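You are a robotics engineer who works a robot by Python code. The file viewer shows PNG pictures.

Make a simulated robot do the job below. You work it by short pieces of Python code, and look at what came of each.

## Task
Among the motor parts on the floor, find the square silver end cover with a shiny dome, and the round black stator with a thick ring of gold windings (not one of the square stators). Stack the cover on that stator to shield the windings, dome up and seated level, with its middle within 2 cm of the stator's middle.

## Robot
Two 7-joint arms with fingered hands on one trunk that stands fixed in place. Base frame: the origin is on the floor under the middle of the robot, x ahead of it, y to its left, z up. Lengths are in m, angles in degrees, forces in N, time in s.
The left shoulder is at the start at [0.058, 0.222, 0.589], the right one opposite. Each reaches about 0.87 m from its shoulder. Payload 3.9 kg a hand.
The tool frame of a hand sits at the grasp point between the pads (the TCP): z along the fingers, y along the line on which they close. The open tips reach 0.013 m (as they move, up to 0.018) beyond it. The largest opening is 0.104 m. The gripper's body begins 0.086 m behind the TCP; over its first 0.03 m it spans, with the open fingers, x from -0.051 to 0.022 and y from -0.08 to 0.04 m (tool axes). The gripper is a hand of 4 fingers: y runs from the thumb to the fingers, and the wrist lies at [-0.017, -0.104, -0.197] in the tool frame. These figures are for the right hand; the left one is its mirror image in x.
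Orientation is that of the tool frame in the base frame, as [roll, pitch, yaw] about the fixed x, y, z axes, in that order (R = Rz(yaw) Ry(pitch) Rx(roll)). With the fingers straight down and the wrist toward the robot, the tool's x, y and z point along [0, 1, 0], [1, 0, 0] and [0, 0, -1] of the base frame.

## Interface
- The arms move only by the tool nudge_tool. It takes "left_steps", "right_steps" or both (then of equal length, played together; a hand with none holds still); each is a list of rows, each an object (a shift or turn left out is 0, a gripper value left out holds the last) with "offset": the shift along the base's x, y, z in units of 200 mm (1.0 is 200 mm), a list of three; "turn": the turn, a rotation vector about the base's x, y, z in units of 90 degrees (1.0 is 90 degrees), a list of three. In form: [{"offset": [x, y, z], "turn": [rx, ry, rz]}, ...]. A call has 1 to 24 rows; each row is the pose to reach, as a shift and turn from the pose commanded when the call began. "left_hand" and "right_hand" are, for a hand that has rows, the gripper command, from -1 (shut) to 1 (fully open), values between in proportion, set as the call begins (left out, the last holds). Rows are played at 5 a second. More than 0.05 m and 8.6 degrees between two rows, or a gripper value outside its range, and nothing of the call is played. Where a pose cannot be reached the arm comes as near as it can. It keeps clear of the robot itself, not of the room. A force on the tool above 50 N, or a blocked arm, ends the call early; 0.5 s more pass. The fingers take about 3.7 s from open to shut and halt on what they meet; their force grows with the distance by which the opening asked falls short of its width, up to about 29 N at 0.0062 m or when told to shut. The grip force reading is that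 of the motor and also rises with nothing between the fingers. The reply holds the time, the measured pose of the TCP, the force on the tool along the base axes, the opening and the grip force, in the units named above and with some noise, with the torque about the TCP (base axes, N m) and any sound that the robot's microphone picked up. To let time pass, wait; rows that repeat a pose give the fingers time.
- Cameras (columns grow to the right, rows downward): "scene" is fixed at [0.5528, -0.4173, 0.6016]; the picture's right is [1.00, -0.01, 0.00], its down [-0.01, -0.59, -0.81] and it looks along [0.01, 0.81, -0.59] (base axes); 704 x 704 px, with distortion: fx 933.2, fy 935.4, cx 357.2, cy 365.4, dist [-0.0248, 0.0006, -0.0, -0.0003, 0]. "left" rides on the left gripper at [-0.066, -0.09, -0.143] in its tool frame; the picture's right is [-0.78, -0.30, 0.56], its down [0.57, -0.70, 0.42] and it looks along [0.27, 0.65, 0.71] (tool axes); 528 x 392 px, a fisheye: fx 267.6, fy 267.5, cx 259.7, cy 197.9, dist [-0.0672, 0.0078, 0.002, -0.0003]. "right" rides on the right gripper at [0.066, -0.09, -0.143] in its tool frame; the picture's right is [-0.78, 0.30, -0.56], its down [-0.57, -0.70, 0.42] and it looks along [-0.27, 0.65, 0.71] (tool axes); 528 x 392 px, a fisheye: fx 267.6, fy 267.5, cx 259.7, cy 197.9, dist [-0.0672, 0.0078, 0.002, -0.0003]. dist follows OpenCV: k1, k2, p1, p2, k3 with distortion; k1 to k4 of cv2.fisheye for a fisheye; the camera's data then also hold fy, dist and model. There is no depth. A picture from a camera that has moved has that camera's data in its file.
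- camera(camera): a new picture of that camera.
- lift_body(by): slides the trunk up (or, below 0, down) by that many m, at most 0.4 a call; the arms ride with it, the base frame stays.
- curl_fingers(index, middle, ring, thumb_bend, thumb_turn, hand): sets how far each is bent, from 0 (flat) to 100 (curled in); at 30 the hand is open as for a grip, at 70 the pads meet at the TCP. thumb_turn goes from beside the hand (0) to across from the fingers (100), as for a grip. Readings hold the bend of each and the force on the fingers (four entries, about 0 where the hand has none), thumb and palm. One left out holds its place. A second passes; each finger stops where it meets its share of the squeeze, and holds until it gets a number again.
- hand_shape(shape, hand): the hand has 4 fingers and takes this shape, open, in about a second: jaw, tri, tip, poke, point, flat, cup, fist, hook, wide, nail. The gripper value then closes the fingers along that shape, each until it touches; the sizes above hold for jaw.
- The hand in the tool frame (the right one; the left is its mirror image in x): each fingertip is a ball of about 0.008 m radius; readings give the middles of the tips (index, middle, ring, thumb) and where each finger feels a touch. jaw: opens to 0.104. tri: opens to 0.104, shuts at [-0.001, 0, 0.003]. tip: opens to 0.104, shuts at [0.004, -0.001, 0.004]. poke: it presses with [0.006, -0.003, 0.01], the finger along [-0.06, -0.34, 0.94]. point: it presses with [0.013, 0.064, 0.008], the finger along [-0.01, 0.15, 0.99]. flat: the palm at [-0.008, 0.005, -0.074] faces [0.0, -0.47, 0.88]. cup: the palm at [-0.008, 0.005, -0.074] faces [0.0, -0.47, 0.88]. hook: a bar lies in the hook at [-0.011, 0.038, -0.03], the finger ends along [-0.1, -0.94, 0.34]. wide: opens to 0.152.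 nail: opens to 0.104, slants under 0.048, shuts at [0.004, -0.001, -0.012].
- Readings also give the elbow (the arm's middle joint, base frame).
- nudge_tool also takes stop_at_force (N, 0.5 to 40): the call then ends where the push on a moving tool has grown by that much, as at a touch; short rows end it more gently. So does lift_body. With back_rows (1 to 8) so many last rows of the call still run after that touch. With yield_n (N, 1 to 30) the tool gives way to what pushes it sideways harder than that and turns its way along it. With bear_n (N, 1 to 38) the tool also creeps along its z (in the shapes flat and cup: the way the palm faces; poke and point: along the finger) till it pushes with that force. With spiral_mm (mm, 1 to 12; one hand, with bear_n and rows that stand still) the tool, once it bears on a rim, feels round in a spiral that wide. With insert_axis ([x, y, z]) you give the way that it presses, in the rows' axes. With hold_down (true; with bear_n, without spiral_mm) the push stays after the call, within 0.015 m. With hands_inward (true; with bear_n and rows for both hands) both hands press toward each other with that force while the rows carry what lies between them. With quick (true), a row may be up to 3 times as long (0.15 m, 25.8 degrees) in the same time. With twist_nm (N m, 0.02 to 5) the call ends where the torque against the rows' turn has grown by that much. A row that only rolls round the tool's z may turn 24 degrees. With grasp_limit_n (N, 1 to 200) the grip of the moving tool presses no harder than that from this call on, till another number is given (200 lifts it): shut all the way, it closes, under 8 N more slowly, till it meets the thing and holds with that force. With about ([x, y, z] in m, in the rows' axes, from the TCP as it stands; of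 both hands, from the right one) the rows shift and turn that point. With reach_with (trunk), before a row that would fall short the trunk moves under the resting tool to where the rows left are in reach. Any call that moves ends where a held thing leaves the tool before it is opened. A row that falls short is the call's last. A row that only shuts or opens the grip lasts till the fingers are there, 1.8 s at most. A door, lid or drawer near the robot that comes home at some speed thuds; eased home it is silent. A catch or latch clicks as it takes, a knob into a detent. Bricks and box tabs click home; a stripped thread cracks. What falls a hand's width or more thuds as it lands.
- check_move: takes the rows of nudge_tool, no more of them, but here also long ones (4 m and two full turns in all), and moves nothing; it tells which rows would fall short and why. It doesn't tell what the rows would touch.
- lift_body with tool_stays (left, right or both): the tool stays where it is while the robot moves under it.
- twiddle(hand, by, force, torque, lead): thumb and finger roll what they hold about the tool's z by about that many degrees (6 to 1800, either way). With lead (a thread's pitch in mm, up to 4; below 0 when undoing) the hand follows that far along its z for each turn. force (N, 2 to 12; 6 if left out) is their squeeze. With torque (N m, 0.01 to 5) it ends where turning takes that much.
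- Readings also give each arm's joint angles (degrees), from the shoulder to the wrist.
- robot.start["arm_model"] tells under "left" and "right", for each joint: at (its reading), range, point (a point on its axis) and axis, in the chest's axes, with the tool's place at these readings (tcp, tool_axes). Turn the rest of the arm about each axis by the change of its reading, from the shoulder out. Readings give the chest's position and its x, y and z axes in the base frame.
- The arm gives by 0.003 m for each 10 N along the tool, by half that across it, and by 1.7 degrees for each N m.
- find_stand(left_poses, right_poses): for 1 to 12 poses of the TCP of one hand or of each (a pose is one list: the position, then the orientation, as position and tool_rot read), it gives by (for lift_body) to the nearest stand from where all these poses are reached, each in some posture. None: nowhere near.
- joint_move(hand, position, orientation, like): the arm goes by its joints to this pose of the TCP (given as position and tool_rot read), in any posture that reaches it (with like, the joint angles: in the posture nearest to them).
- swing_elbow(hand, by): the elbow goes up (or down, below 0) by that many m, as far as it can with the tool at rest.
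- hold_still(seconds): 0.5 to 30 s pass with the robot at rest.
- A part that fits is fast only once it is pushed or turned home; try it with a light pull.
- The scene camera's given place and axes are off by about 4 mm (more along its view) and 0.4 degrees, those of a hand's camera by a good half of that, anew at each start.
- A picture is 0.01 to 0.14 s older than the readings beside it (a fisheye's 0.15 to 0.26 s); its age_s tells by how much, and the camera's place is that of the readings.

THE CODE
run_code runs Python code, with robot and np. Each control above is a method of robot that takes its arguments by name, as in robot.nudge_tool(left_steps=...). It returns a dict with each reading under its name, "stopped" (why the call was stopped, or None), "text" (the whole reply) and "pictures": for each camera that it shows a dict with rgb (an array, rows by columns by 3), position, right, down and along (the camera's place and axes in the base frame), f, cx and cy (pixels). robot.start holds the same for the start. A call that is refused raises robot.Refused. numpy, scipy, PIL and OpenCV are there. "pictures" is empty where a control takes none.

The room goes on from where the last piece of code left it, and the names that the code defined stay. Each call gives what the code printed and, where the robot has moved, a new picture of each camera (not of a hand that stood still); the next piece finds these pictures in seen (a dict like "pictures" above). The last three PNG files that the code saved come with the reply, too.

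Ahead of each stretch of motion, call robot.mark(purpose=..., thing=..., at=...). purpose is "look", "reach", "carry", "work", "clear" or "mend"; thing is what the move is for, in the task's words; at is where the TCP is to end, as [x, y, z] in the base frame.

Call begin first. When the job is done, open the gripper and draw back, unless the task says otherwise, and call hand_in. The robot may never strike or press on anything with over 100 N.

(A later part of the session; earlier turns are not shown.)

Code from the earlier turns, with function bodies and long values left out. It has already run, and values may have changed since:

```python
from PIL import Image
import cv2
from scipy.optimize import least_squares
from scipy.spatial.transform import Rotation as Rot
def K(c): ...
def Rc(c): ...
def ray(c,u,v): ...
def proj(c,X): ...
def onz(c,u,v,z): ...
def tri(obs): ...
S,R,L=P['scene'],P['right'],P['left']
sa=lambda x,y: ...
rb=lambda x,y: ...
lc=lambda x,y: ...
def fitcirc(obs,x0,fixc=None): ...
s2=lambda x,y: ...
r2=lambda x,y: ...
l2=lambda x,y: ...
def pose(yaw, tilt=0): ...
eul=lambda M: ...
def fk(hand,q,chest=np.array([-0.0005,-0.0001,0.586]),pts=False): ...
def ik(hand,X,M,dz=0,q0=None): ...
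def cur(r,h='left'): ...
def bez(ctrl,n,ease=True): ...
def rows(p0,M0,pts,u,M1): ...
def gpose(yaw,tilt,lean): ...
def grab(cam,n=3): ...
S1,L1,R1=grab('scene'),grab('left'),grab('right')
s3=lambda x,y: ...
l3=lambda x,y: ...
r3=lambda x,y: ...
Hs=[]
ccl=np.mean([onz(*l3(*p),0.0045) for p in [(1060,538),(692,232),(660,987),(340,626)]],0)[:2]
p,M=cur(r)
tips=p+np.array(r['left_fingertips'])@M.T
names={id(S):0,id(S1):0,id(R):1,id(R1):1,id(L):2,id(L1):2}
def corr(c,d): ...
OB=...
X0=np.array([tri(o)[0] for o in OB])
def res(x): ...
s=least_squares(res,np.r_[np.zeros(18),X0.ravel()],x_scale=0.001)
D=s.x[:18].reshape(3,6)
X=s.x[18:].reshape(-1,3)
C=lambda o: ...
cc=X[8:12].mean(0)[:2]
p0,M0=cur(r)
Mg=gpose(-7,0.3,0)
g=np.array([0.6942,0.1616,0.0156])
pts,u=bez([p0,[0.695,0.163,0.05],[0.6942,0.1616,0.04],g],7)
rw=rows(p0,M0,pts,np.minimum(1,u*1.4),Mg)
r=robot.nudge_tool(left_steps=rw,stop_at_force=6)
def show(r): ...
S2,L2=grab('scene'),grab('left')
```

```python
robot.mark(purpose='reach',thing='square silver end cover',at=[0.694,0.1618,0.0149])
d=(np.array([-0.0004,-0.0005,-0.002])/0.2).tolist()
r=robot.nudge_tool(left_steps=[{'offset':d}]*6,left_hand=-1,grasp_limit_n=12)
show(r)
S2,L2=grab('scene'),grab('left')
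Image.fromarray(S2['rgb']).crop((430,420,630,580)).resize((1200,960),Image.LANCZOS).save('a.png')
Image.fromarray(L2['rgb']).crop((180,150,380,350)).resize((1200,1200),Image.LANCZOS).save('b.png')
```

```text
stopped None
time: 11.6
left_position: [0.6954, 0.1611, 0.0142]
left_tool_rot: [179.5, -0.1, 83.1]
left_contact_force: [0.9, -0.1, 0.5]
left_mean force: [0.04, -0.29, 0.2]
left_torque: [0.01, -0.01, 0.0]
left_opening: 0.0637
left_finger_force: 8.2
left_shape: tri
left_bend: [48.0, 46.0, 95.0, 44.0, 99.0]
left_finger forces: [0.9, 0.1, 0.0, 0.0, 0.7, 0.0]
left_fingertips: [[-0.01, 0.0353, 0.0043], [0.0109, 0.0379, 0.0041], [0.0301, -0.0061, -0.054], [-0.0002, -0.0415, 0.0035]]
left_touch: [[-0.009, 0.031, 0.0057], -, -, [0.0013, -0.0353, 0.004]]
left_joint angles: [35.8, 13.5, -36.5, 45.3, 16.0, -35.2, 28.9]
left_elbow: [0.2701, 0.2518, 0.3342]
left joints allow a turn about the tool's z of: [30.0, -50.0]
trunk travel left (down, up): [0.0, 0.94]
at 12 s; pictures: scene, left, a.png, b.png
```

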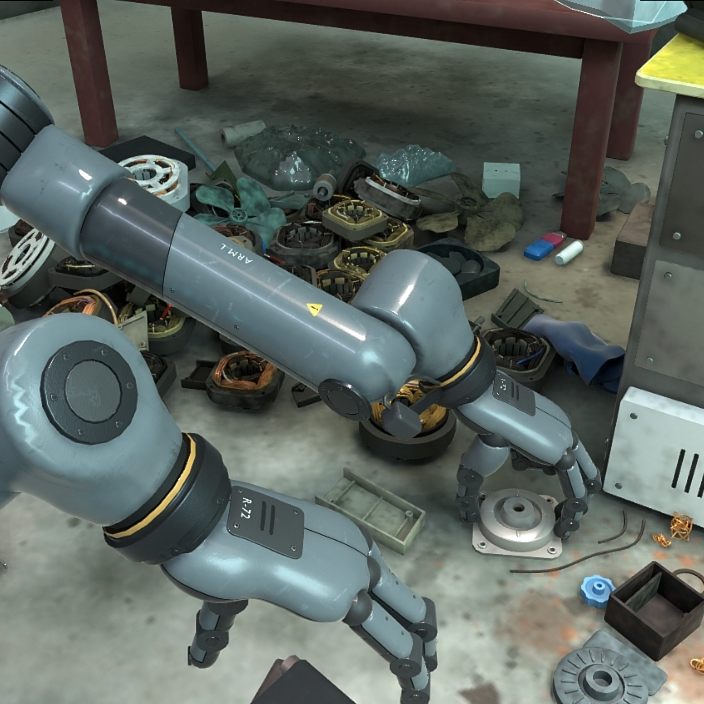

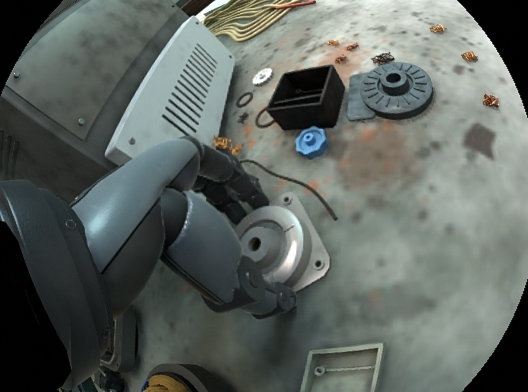

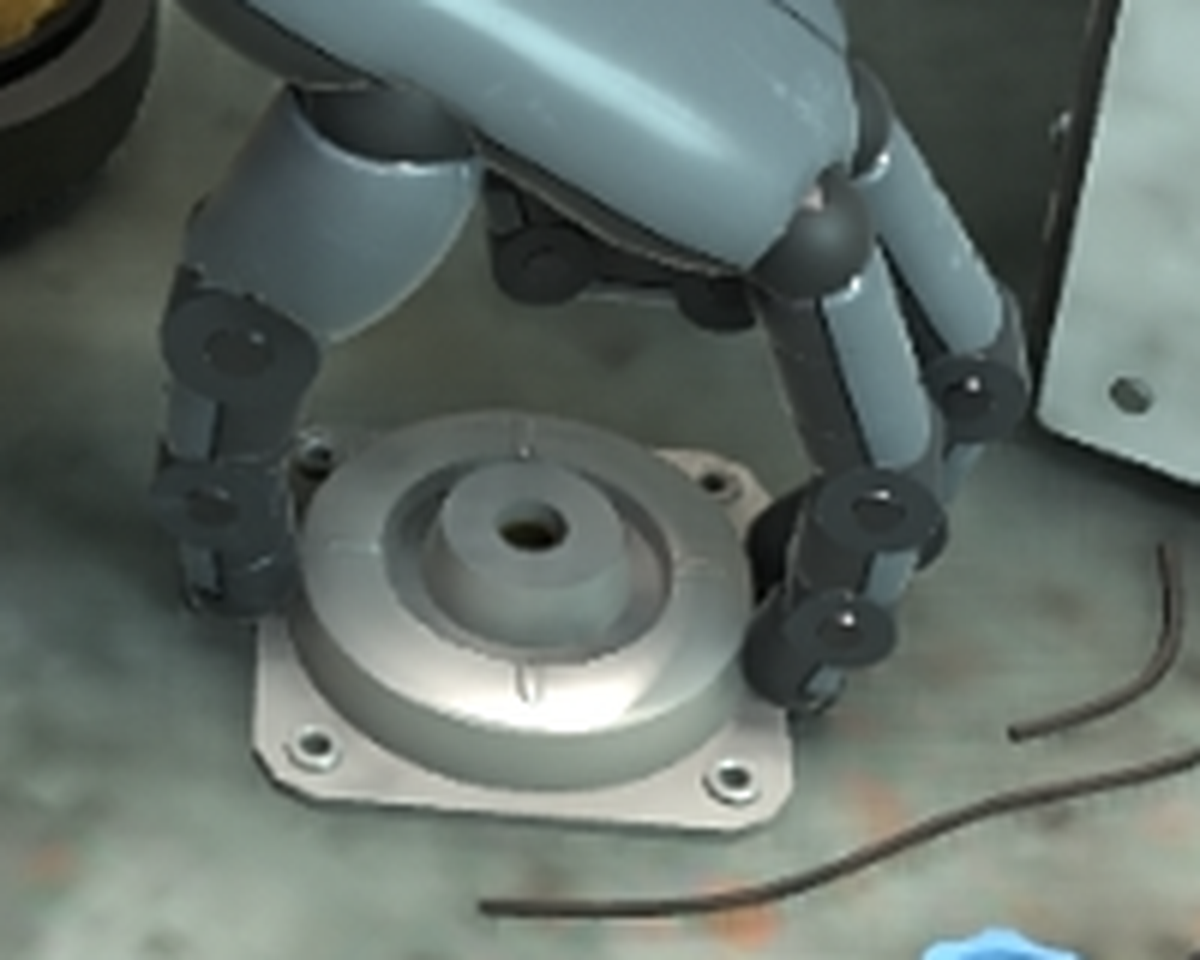

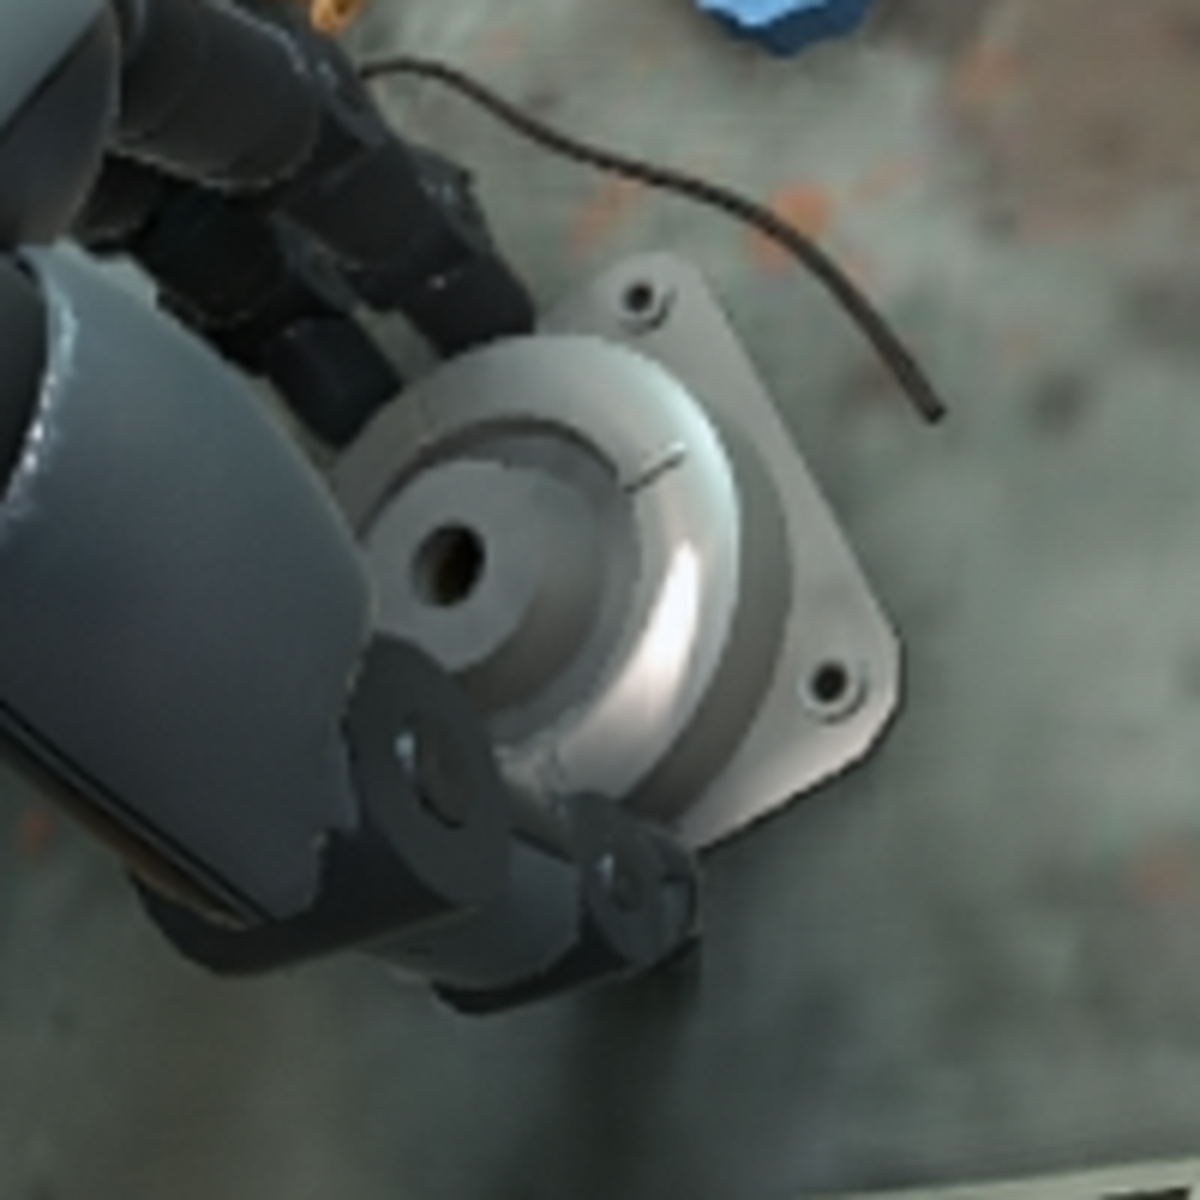

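```python
r=robot.hold_still(seconds=0.7); show(r)
```

```text
stopped None
time: 12.3
left_position: [0.6954, 0.1611, 0.0144]
left_tool_rot: [179.5, -0.1, 83.1]
left_contact_force: [0.0, -0.3, 0.0]
left_mean force: [-0.21, -0.06, -0.09]
left_torque: [0.01, -0.07, 0.03]
left_opening: 0.06
left_finger_force: 12.1
left_shape: tri
left_bend: [48.0, 47.0, 99.0, 47.0, 99.0]
left_finger forces: [4.9, 6.0, 0.0, 0.1, 10.9, 0.1]
left_fingertips: [[-0.01, 0.0353, 0.0043], [0.0109, 0.0379, 0.0041], [0.0306, -0.0072, -0.0604], [-0.0003, -0.0379, 0.0035]]
left_touch: [[-0.0087, 0.0295, 0.0056], [0.0132, 0.0373, 0.013], -, [0.0018, -0.0343, 0.0044]]
left_joint angles: [35.8, 13.5, -36.5, 45.4, 15.9, -35.2, 29.0]
left_elbow: [0.2664, 0.2489, 0.3324]
trunk travel left (down, up): [0.0, 0.94]
at 12 s; pictures: scene, left
```

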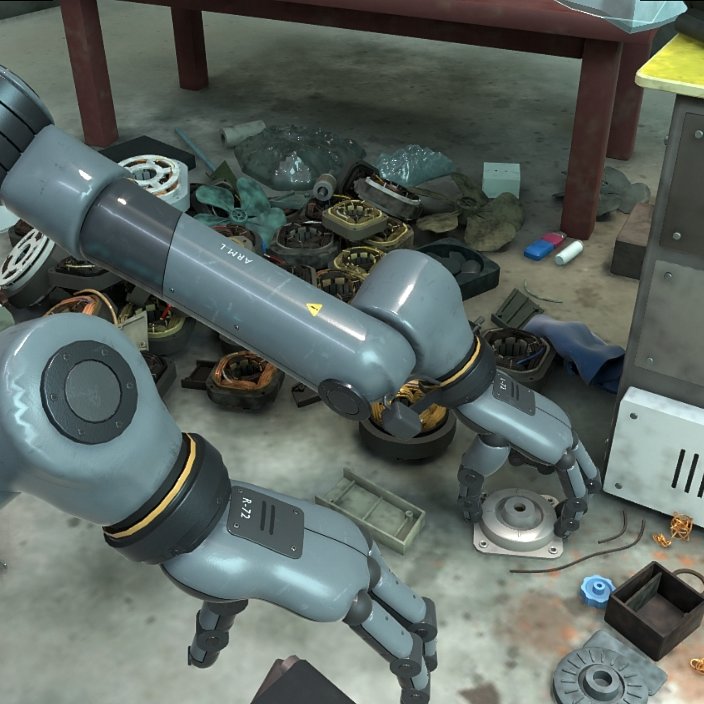

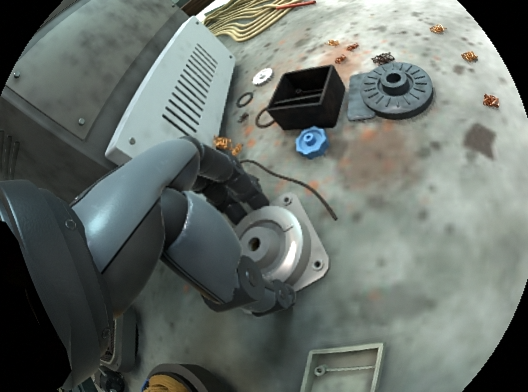

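```python
L2=grab('left'); pg,Mgr=cur(r)
robot.mark(purpose='carry',thing='square silver end cover',at=[0.693,0.164,0.05])
pts,u=bez([pg,pg+[0,0,0.025],[0.693,0.164,0.05]],5)
r=robot.nudge_tool(left_steps=rows(pg,Mgr,pts,u,Mgr)); show(r)
S3,L3,R3=grab('scene'),grab('left'),grab('right')
Image.fromarray(S3['rgb']).crop((340,360,640,580)).resize((1500,1100),Image.LANCZOS).save('a.png')
Image.fromarray(np.hstack([L2['rgb'][170:330,200:360],L3['rgb'][170:330,200:360]])).resize((1600,800),Image.LANCZOS).save('b.png')
Image.fromarray(R3['rgb']).crop((0,10,160,140)).resize((1280,1040),Image.LANCZOS).save('c.png')
```

```text
stopped None
time: 13.8
left_position: [0.6934, 0.1647, 0.0476]
left_tool_rot: [179.5, -0.1, 83.1]
left_contact_force: [0.0, -0.1, -0.6]
left_torque: [0.02, 0.01, -0.01]
left_opening: 0.06
left_finger_force: 11.6
left_shape: tri
left_bend: [48.0, 47.0, 100.0, 47.0, 100.0]
left_finger forces: [4.9, 6.0, 0.0, 0.1, 10.8, 0.1]
left_fingertips: [[-0.01, 0.0353, 0.0043], [0.0109, 0.0379, 0.0041], [0.03, -0.0043, -0.0637], [-0.0003, -0.0379, 0.0035]]
left_touch: [[-0.0089, 0.0294, 0.0047], [0.0134, 0.0367, 0.0131], -, [0.001, -0.034, 0.0032]]
left_joint angles: [32.9, 17.1, -34.7, 56.9, 16.0, -42.7, 28.5]
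left_elbow: [0.259, 0.2741, 0.3265]
left joints allow a turn about the tool's z of: [40.0, -60.0]
trunk travel left (down, up): [0.0, 0.94]
at 14 s; pictures: scene, left, a.png, b.png, c.png
```

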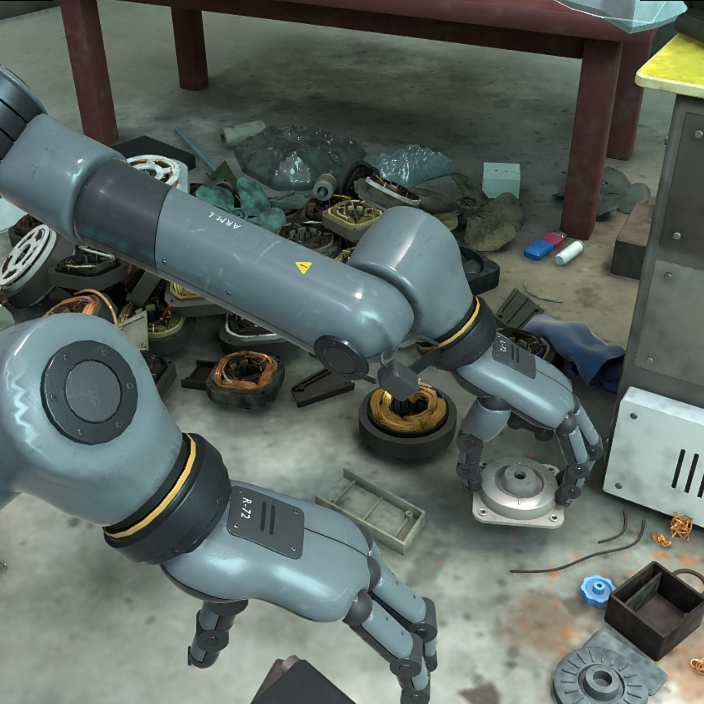

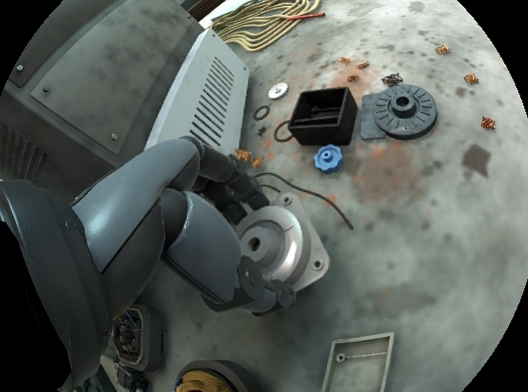

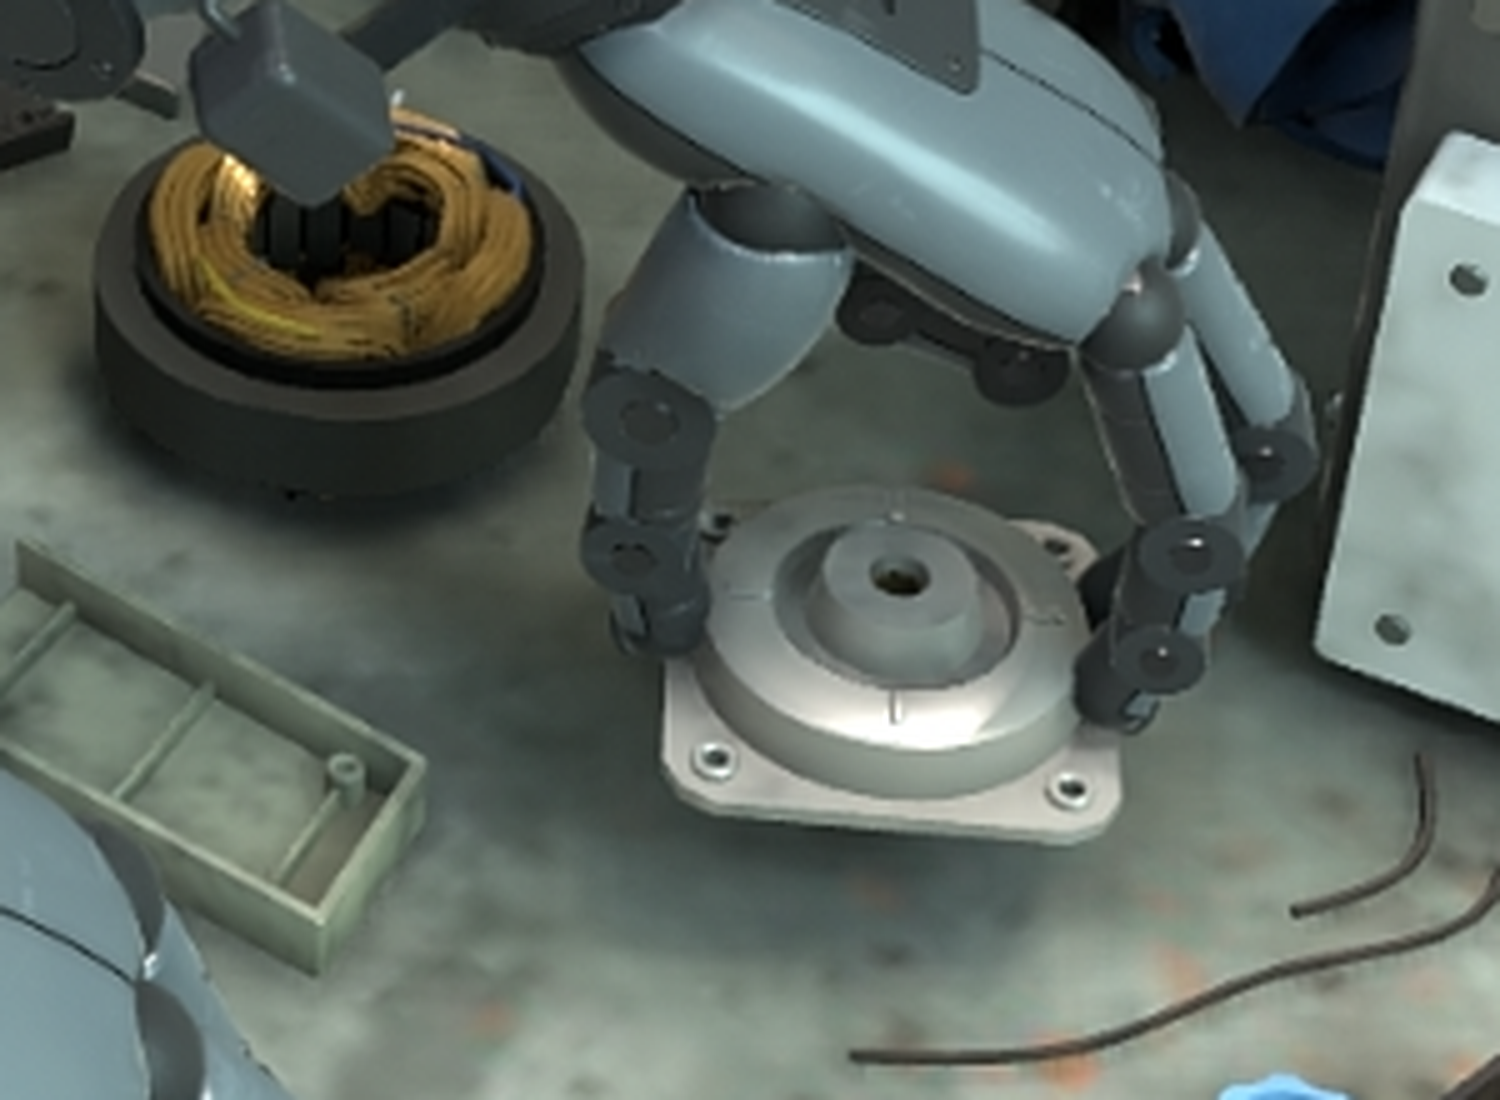

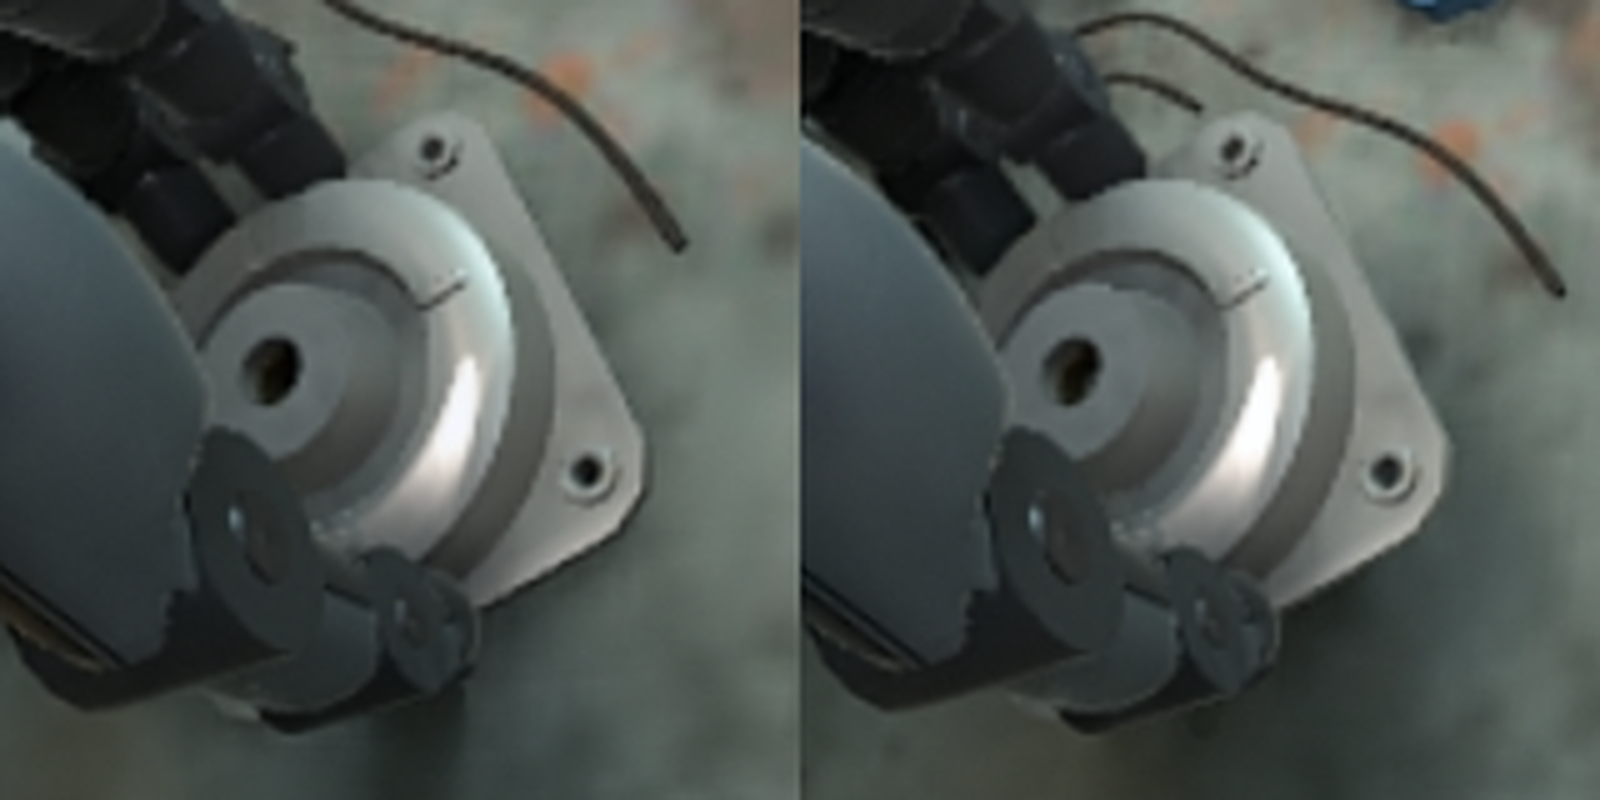

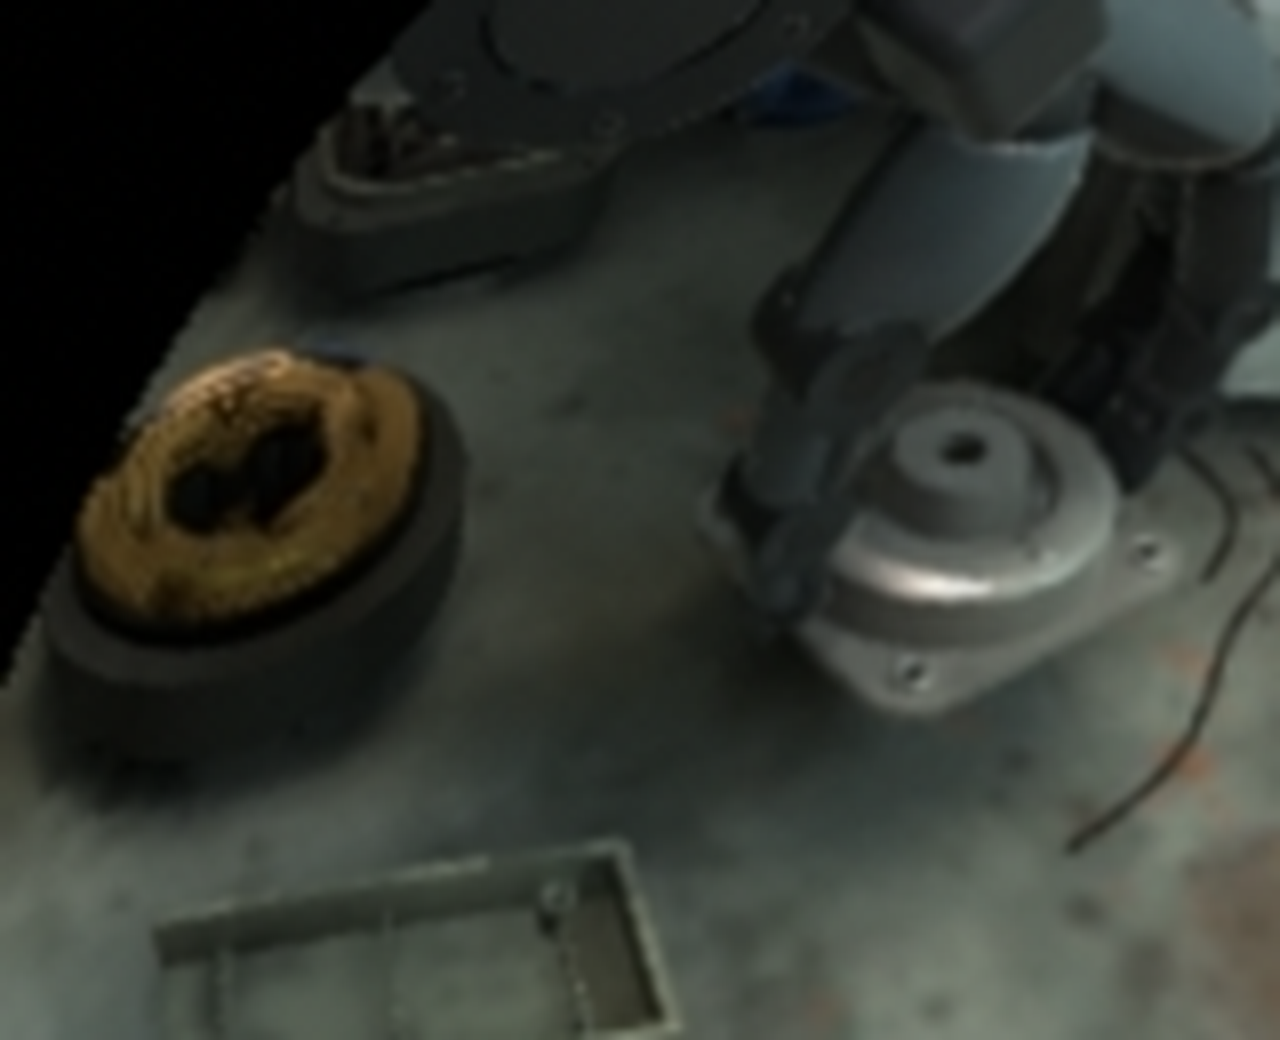

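```python
Sc,Rc3,Lc3=corr(S3,D[0]),corr(R3,D[1]),corr(L3,D[2])
s4=lambda x,y:(Sc,340+x/5-.5,360+y/5-.5)
l4=lambda x,y:(Lc3,200+(x-800)/5-.5,170+y/5-.5)
r4=lambda x,y:(Rc3,x/8-.5,10+y/8-.5)
a=0.0296
mod={'hub':[0,0,0.0223],'nl':[-a,-a,.0046],'nr':[a,-a,.0046],'fl':[-a,a,.0046],'fr':[a,a,.0046]}
def fitcover(obs,x0):
    def f(x):
        Rm=Rot.from_euler('xyz',x[3:]).as_matrix()
        return np.concatenate([proj(c,x[:3]+Rm@np.array(mod[k]))[0]-[u_,v_] for k,(c,u_,v_) in obs])
    s=least_squares(f,np.r_[x0,0,0,-0.12],x_scale=0.01); return s.x[:3],np.degrees(s.x[3:]),np.abs(s.fun).max()
pc,ec,e=fitcover([('hub',s4(899,576)),('nl',s4(715,757)),('nr',s4(1071,787)),('fl',s4(718,520)),('fr',s4(1057,546)),('hub',l4(1071,371)),('nl',l4(1386,471)),('nr',l4(1234,149)),('hub',r4(962,449)),('nl',r4(912,672)),('nr',r4(1148,550))],[0.693,0.164,0.033])
p,M=cur(r); print(pc,ec,e,pc-p)
# stator: overlay
Ls=corr(L,D[2])
def over(c,box,sc,circs,name):
    I=np.array(Image.fromarray(c['rgb']).crop(box).resize(((box[2]-box[0])*sc,(box[3]-box[1])*sc),Image.LANCZOS))
    I=(255*(I/255.)**0.7).astype(np.uint8)
    t=np.linspace(0,2*np.pi,72)
    for x,y,z,rr in circs:
        q=(proj(c,np.c_[x+rr*np.cos(t),y+rr*np.sin(t),z+0*t])+.5-box[:2])*sc
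        for w in q: cv2.circle(I,(int(w[0]),int(w[1])),1,(255,0,0),-1)
    if name: Image.fromarray(I).save(name)
    return I
sx,sy=0.605,0.2845
cs=[(sx,sy,0.030,0.047),(sx,sy,0.012,0.047),(sx,sy,0.036,0.039),(sx,sy,0.045,0.027)]
Image.fromarray(np.hstack([over(corr(S,D[0]),(348,360,468,480),5,cs,None),over(Rc3,(0,45,75,120),8,cs,None),over(Ls,(240,125,315,200),8,cs,None)])).save('a.png')
over(Lc3,(160,332,280,392),8,cs,'b.png');
```

```text
[0.6937 0.1659 0.0344] [-0.0781  0.2168 -7.2973] 0.6084695444720296 [ 0.0003  0.0012 -0.0132]
at 14 s; pictures: a.png, b.png
```

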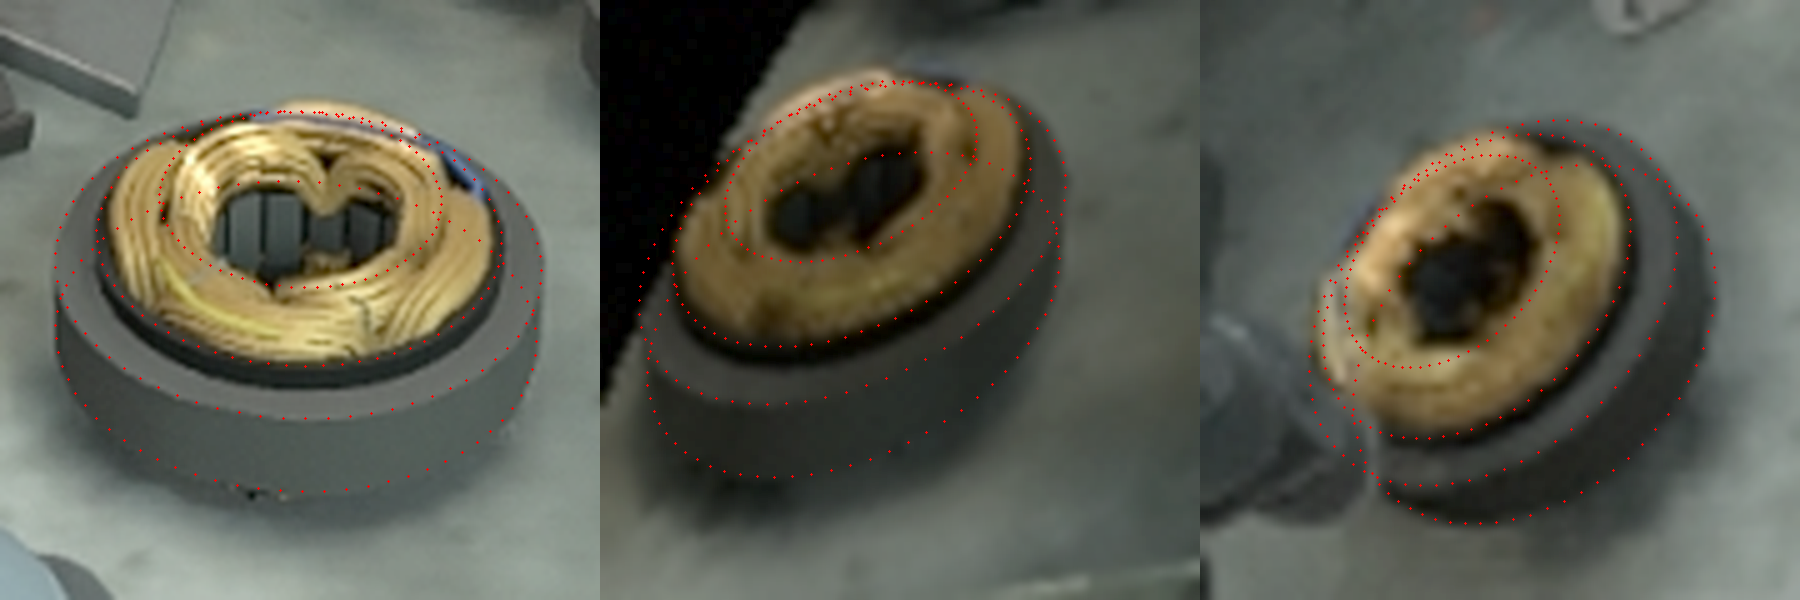

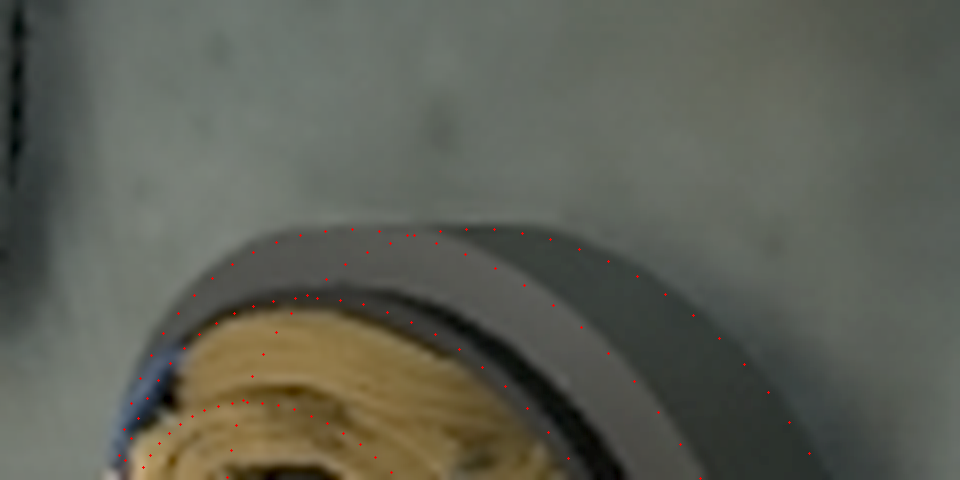

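```python
p0,M0=cur(r)
t=np.array([0.6047,0.2832,0.070])
pts,u=bez([p0,[0.689,0.171,0.105],[0.612,0.274,0.115],t],12)
rw=rows(p0,M0,pts,u,M0)
ck=robot.check_move(left_steps=rw)['text']; print(ck)
if ck.startswith('every'):
    robot.mark(purpose='carry',thing='square silver end cover',at=t.tolist())
    r=robot.nudge_tool(left_steps=rw); show(r)
    S4,L4,R4=[corr(grab(c),D[i]) for c,i in (('scene',0),('left',2),('right',1))]
    over(S4,(330,320,490,480),7,cs[:2],'a.png');over(L4,(200,180,400,380),6,cs[:2],'b.png');over(R4,(0,25,100,125),10,cs[:2],'c.png')
```

```text
every row is in reach
left fingertips at the last pose, as now bent (base frame): [[0.637, 0.269, 0.069], [0.642, 0.29, 0.069], [0.601, 0.314, 0.136], [0.564, 0.288, 0.069]]
stopped None
time: 16.5
left_position: [0.6026, 0.2835, 0.0724]
left_tool_rot: [179.5, -0.1, 83.1]
left_contact_force: [-0.3, -0.3, -0.4]
left_torque: [0.05, -0.01, -0.04]
left_opening: 0.06
left_finger_force: 11.7
left_shape: tri
left_bend: [48.0, 47.0, 100.0, 47.0, 100.0]
left_finger forces: [4.9, 6.1, 0.1, 0.0, 10.8, 0.0]
left_fingertips: [[-0.01, 0.0353, 0.0043], [0.0109, 0.0379, 0.0041], [0.03, -0.0043, -0.0637], [-0.0003, -0.0379, 0.0035]]
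left_touch: [[-0.0091, 0.0302, 0.0053], [0.013, 0.0368, 0.0127], -, [0.0009, -0.0344, 0.0038]]
left_joint angles: [12.1, 35.9, -27.0, 87.7, 23.9, -47.9, 22.8]
left_elbow: [0.1574, 0.3773, 0.3208]
left joints allow a turn about the tool's z of: [90.0, -50.0]
trunk travel left (down, up): [0.0, 0.94]
at 17 s; pictures: scene, left, a.png, b.png, c.png
```

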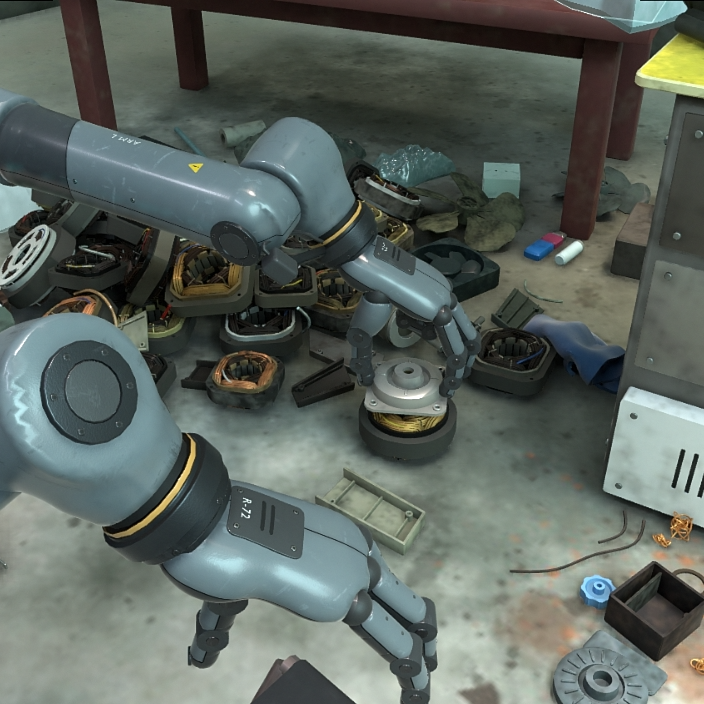

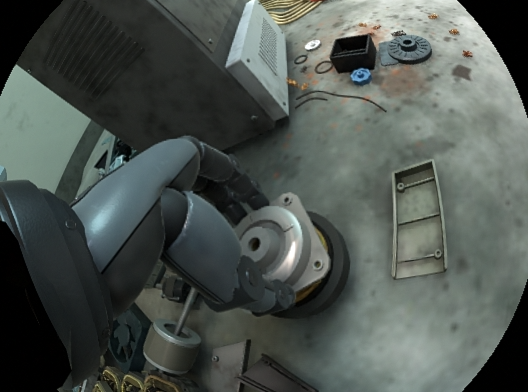

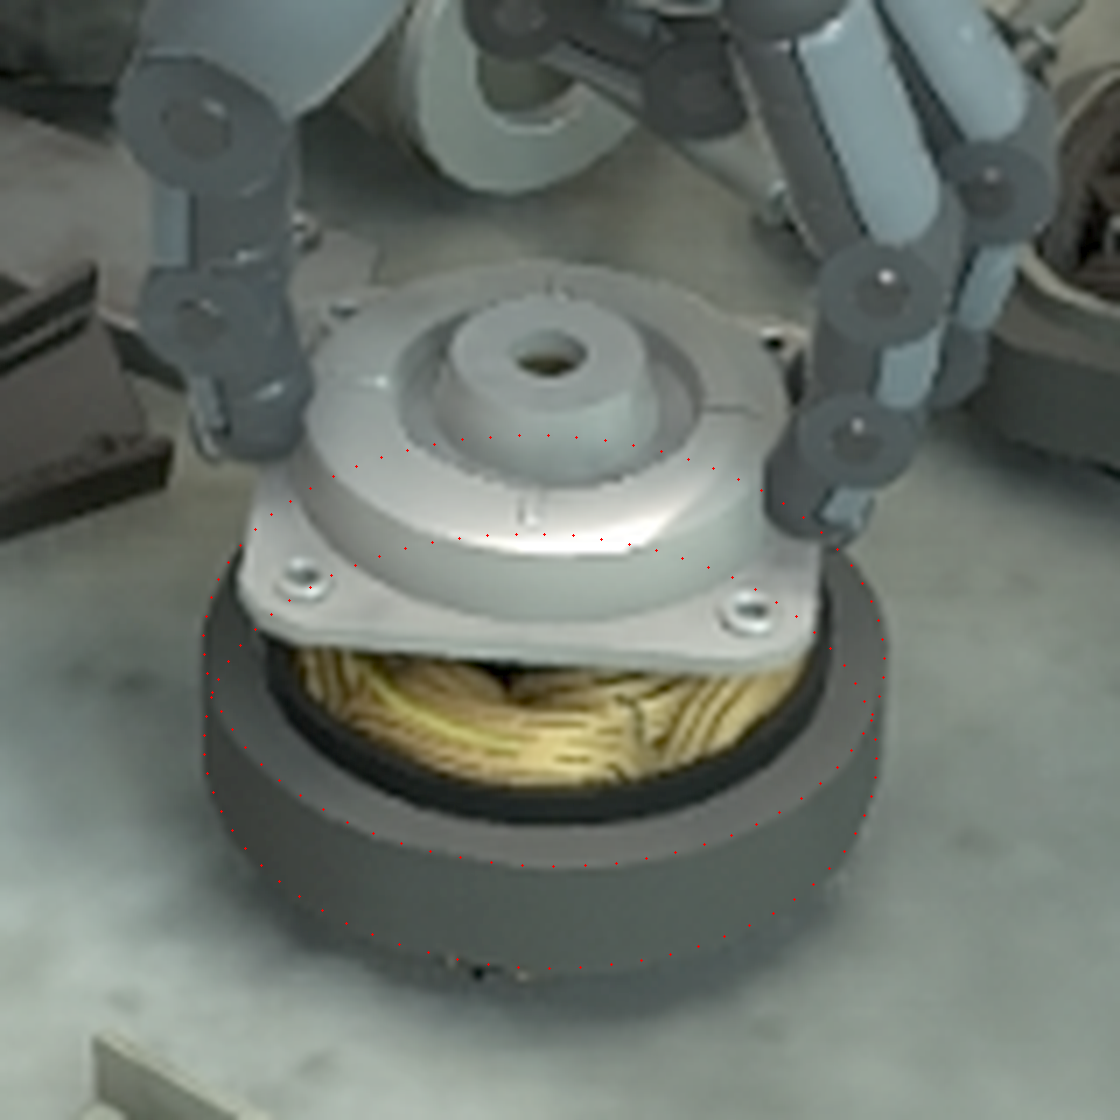

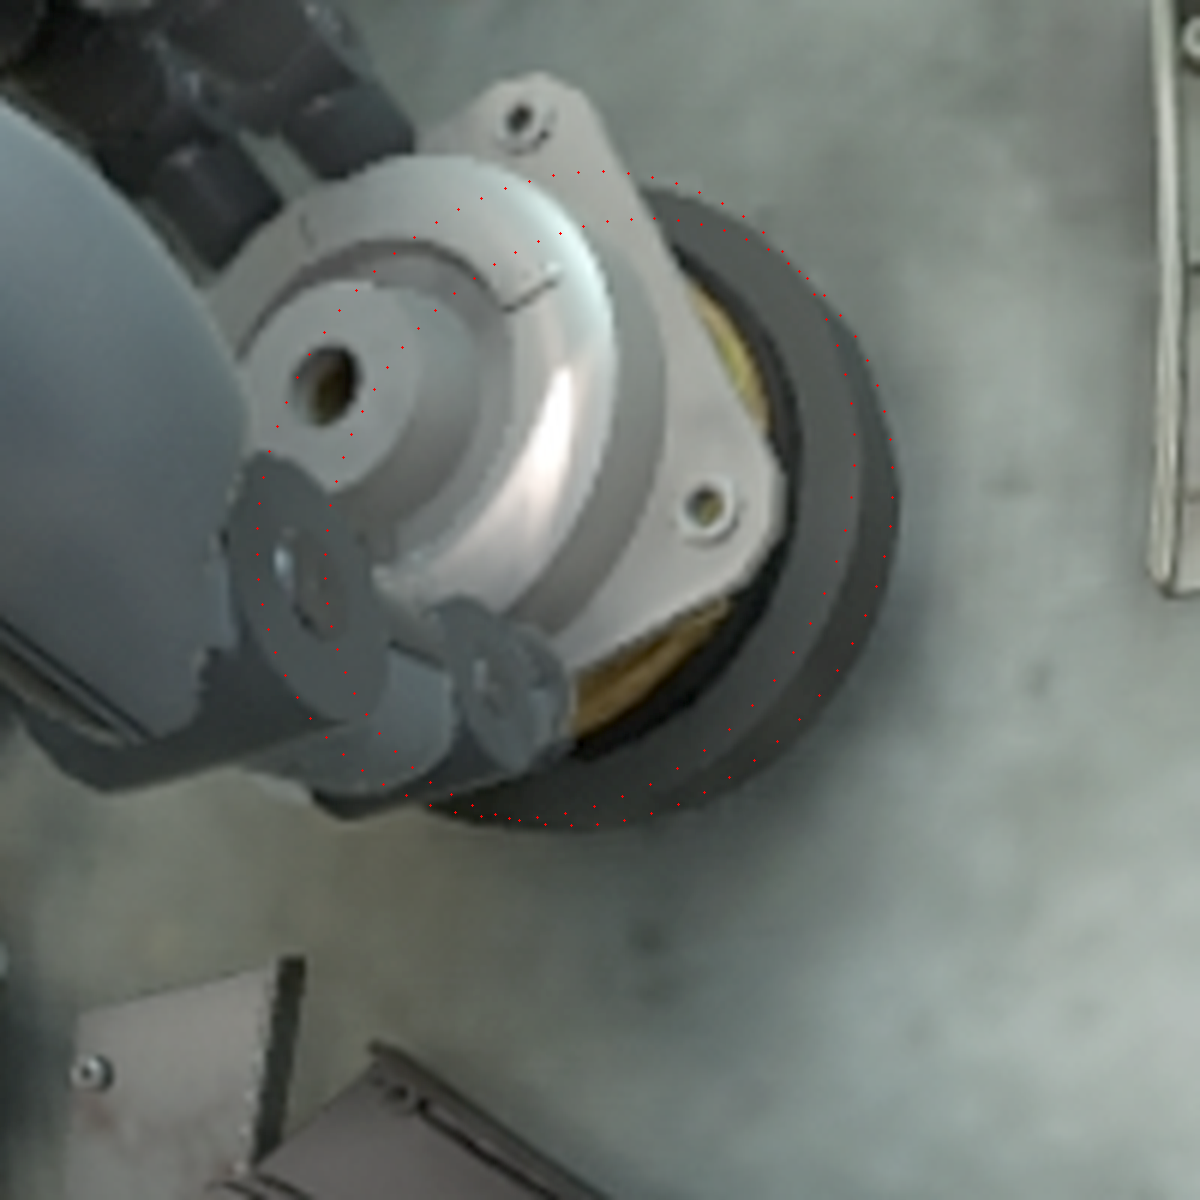

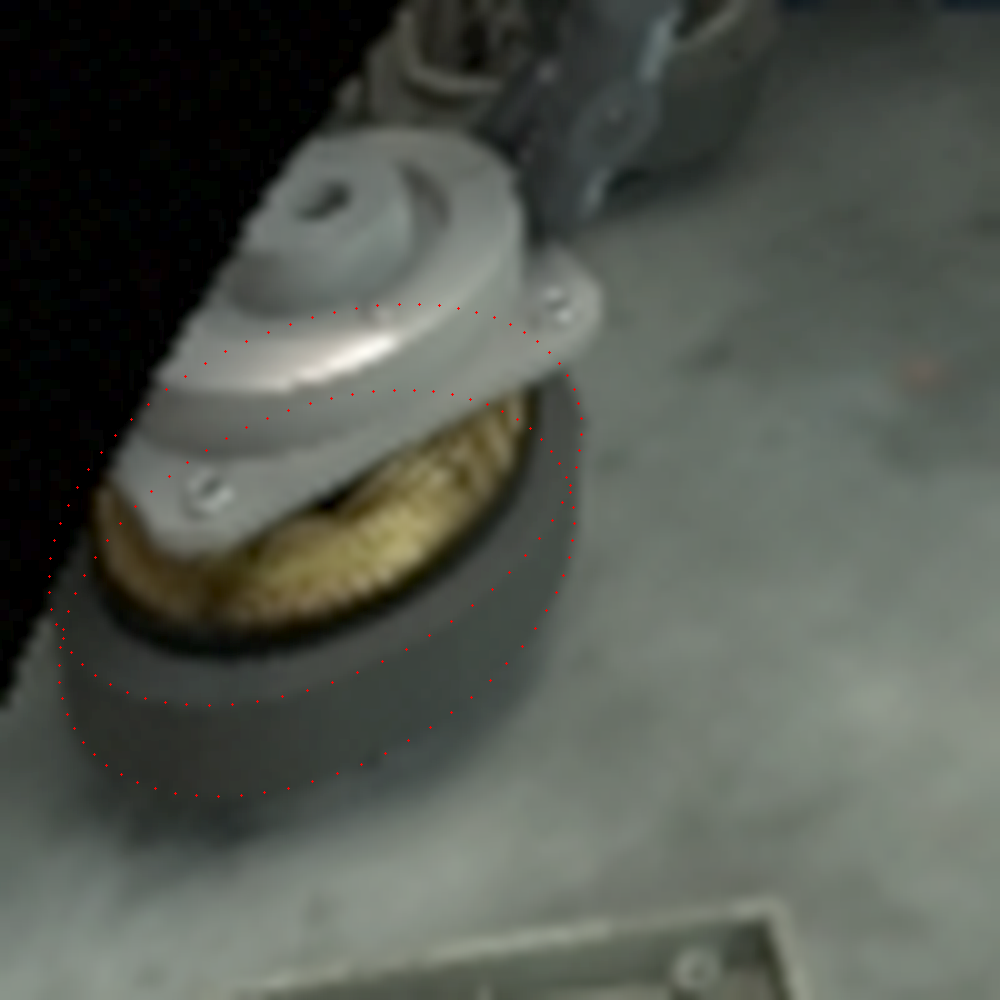

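```python
s5=lambda x,y:(S4,330+x/7-.5,320+y/7-.5)
l5=lambda x,y:(L4,200+x/6-.5,180+y/6-.5)
r5=lambda x,y:(R4,x/10-.5,25+y/10-.5)
pc,ec,e=fitcover([('hub',s5(548,352)),('nl',s5(304,576)),('nr',s5(749,608)),('fr',s5(772,338)),('hub',l5(325,386)),('nl',l5(704,506)),('nr',l5(521,119)),('hub',r5(320,199)),('nl',r5(208,490)),('nr',r5(556,303))],[0.603,0.284,0.06])
print(pc,ec,e)
dxy=np.clip(np.array([0.6046,0.2844])-pc[:2],-0.004,0.004); print(dxy)
p0,M0=cur(r)
dz=[0.004,0.008,0.011,0.013,0.015,0.017,0.019,0.021,0.023,0.025,0.027,0.029,0.031]
rw=[{'offset':(np.r_[dxy*min(1,z/0.008),-z]/0.2).tolist()} for z in dz]
robot.mark(purpose='carry',thing='square silver end cover',at=[float(p0[0]+dxy[0]),float(p0[1]+dxy[1]),0.056])
r=robot.nudge_tool(left_steps=rw,stop_at_force=2.5); show(r)
S4,L4,R4=[corr(grab(c),D[i]) for c,i in (('scene',0),('left',2),('right',1))]
over(S4,(330,320,490,480),7,cs[:2],'a.png');over(L4,(200,180,400,380),6,cs[:2],'b.png');over(R4,(0,25,100,125),10,cs[:2],'c.png');
```

```text
[0.604  0.2847 0.058 ] [ 0.1152  0.2348 -7.2211] 1.5646620620166942
[ 0.0006 -0.0003]
stopped stopped in row 7 (left hand): the force on the tool changed by as much as was asked; the commanded pose now lies on the row's line, as far along as the tool got
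time: 18.5
left_position: [0.6023, 0.2829, 0.0571]
left_tool_rot: [179.4, -0.1, 83.1]
left_contact_force: [-1.0, -0.6, -0.4]
left_torque: [0.03, -0.01, 0.02]
left_opening: 0.06
left_finger_force: 12.5
left_shape: tri
left_bend: [48.0, 47.0, 100.0, 47.0, 99.0]
left_finger forces: [5.1, 5.9, 0.1, 0.0, 11.1, 0.0]
left_fingertips: [[-0.01, 0.0353, 0.0043], [0.0109, 0.0379, 0.0041], [0.03, -0.0043, -0.0637], [-0.0003, -0.0379, 0.0035]]
left_touch: [[-0.0091, 0.0298, 0.0051], [0.0127, 0.0368, 0.0137], -, [0.0009, -0.0335, 0.0026]]
left_joint angles: [12.3, 34.7, -27.6, 84.8, 23.1, -45.6, 22.5]
left_elbow: [0.1591, 0.3736, 0.3138]
left joints allow a turn about the tool's z of: [80.0, -50.0]
trunk travel left (down, up): [0.0, 0.94]
stopped in row 7 (left hand): the force on the tool changed by as much as was asked; the commanded pose now lies on the row's line, as far along as the tool got
at 18 s; pictures: scene, left, a.png, b.png, c.png
```

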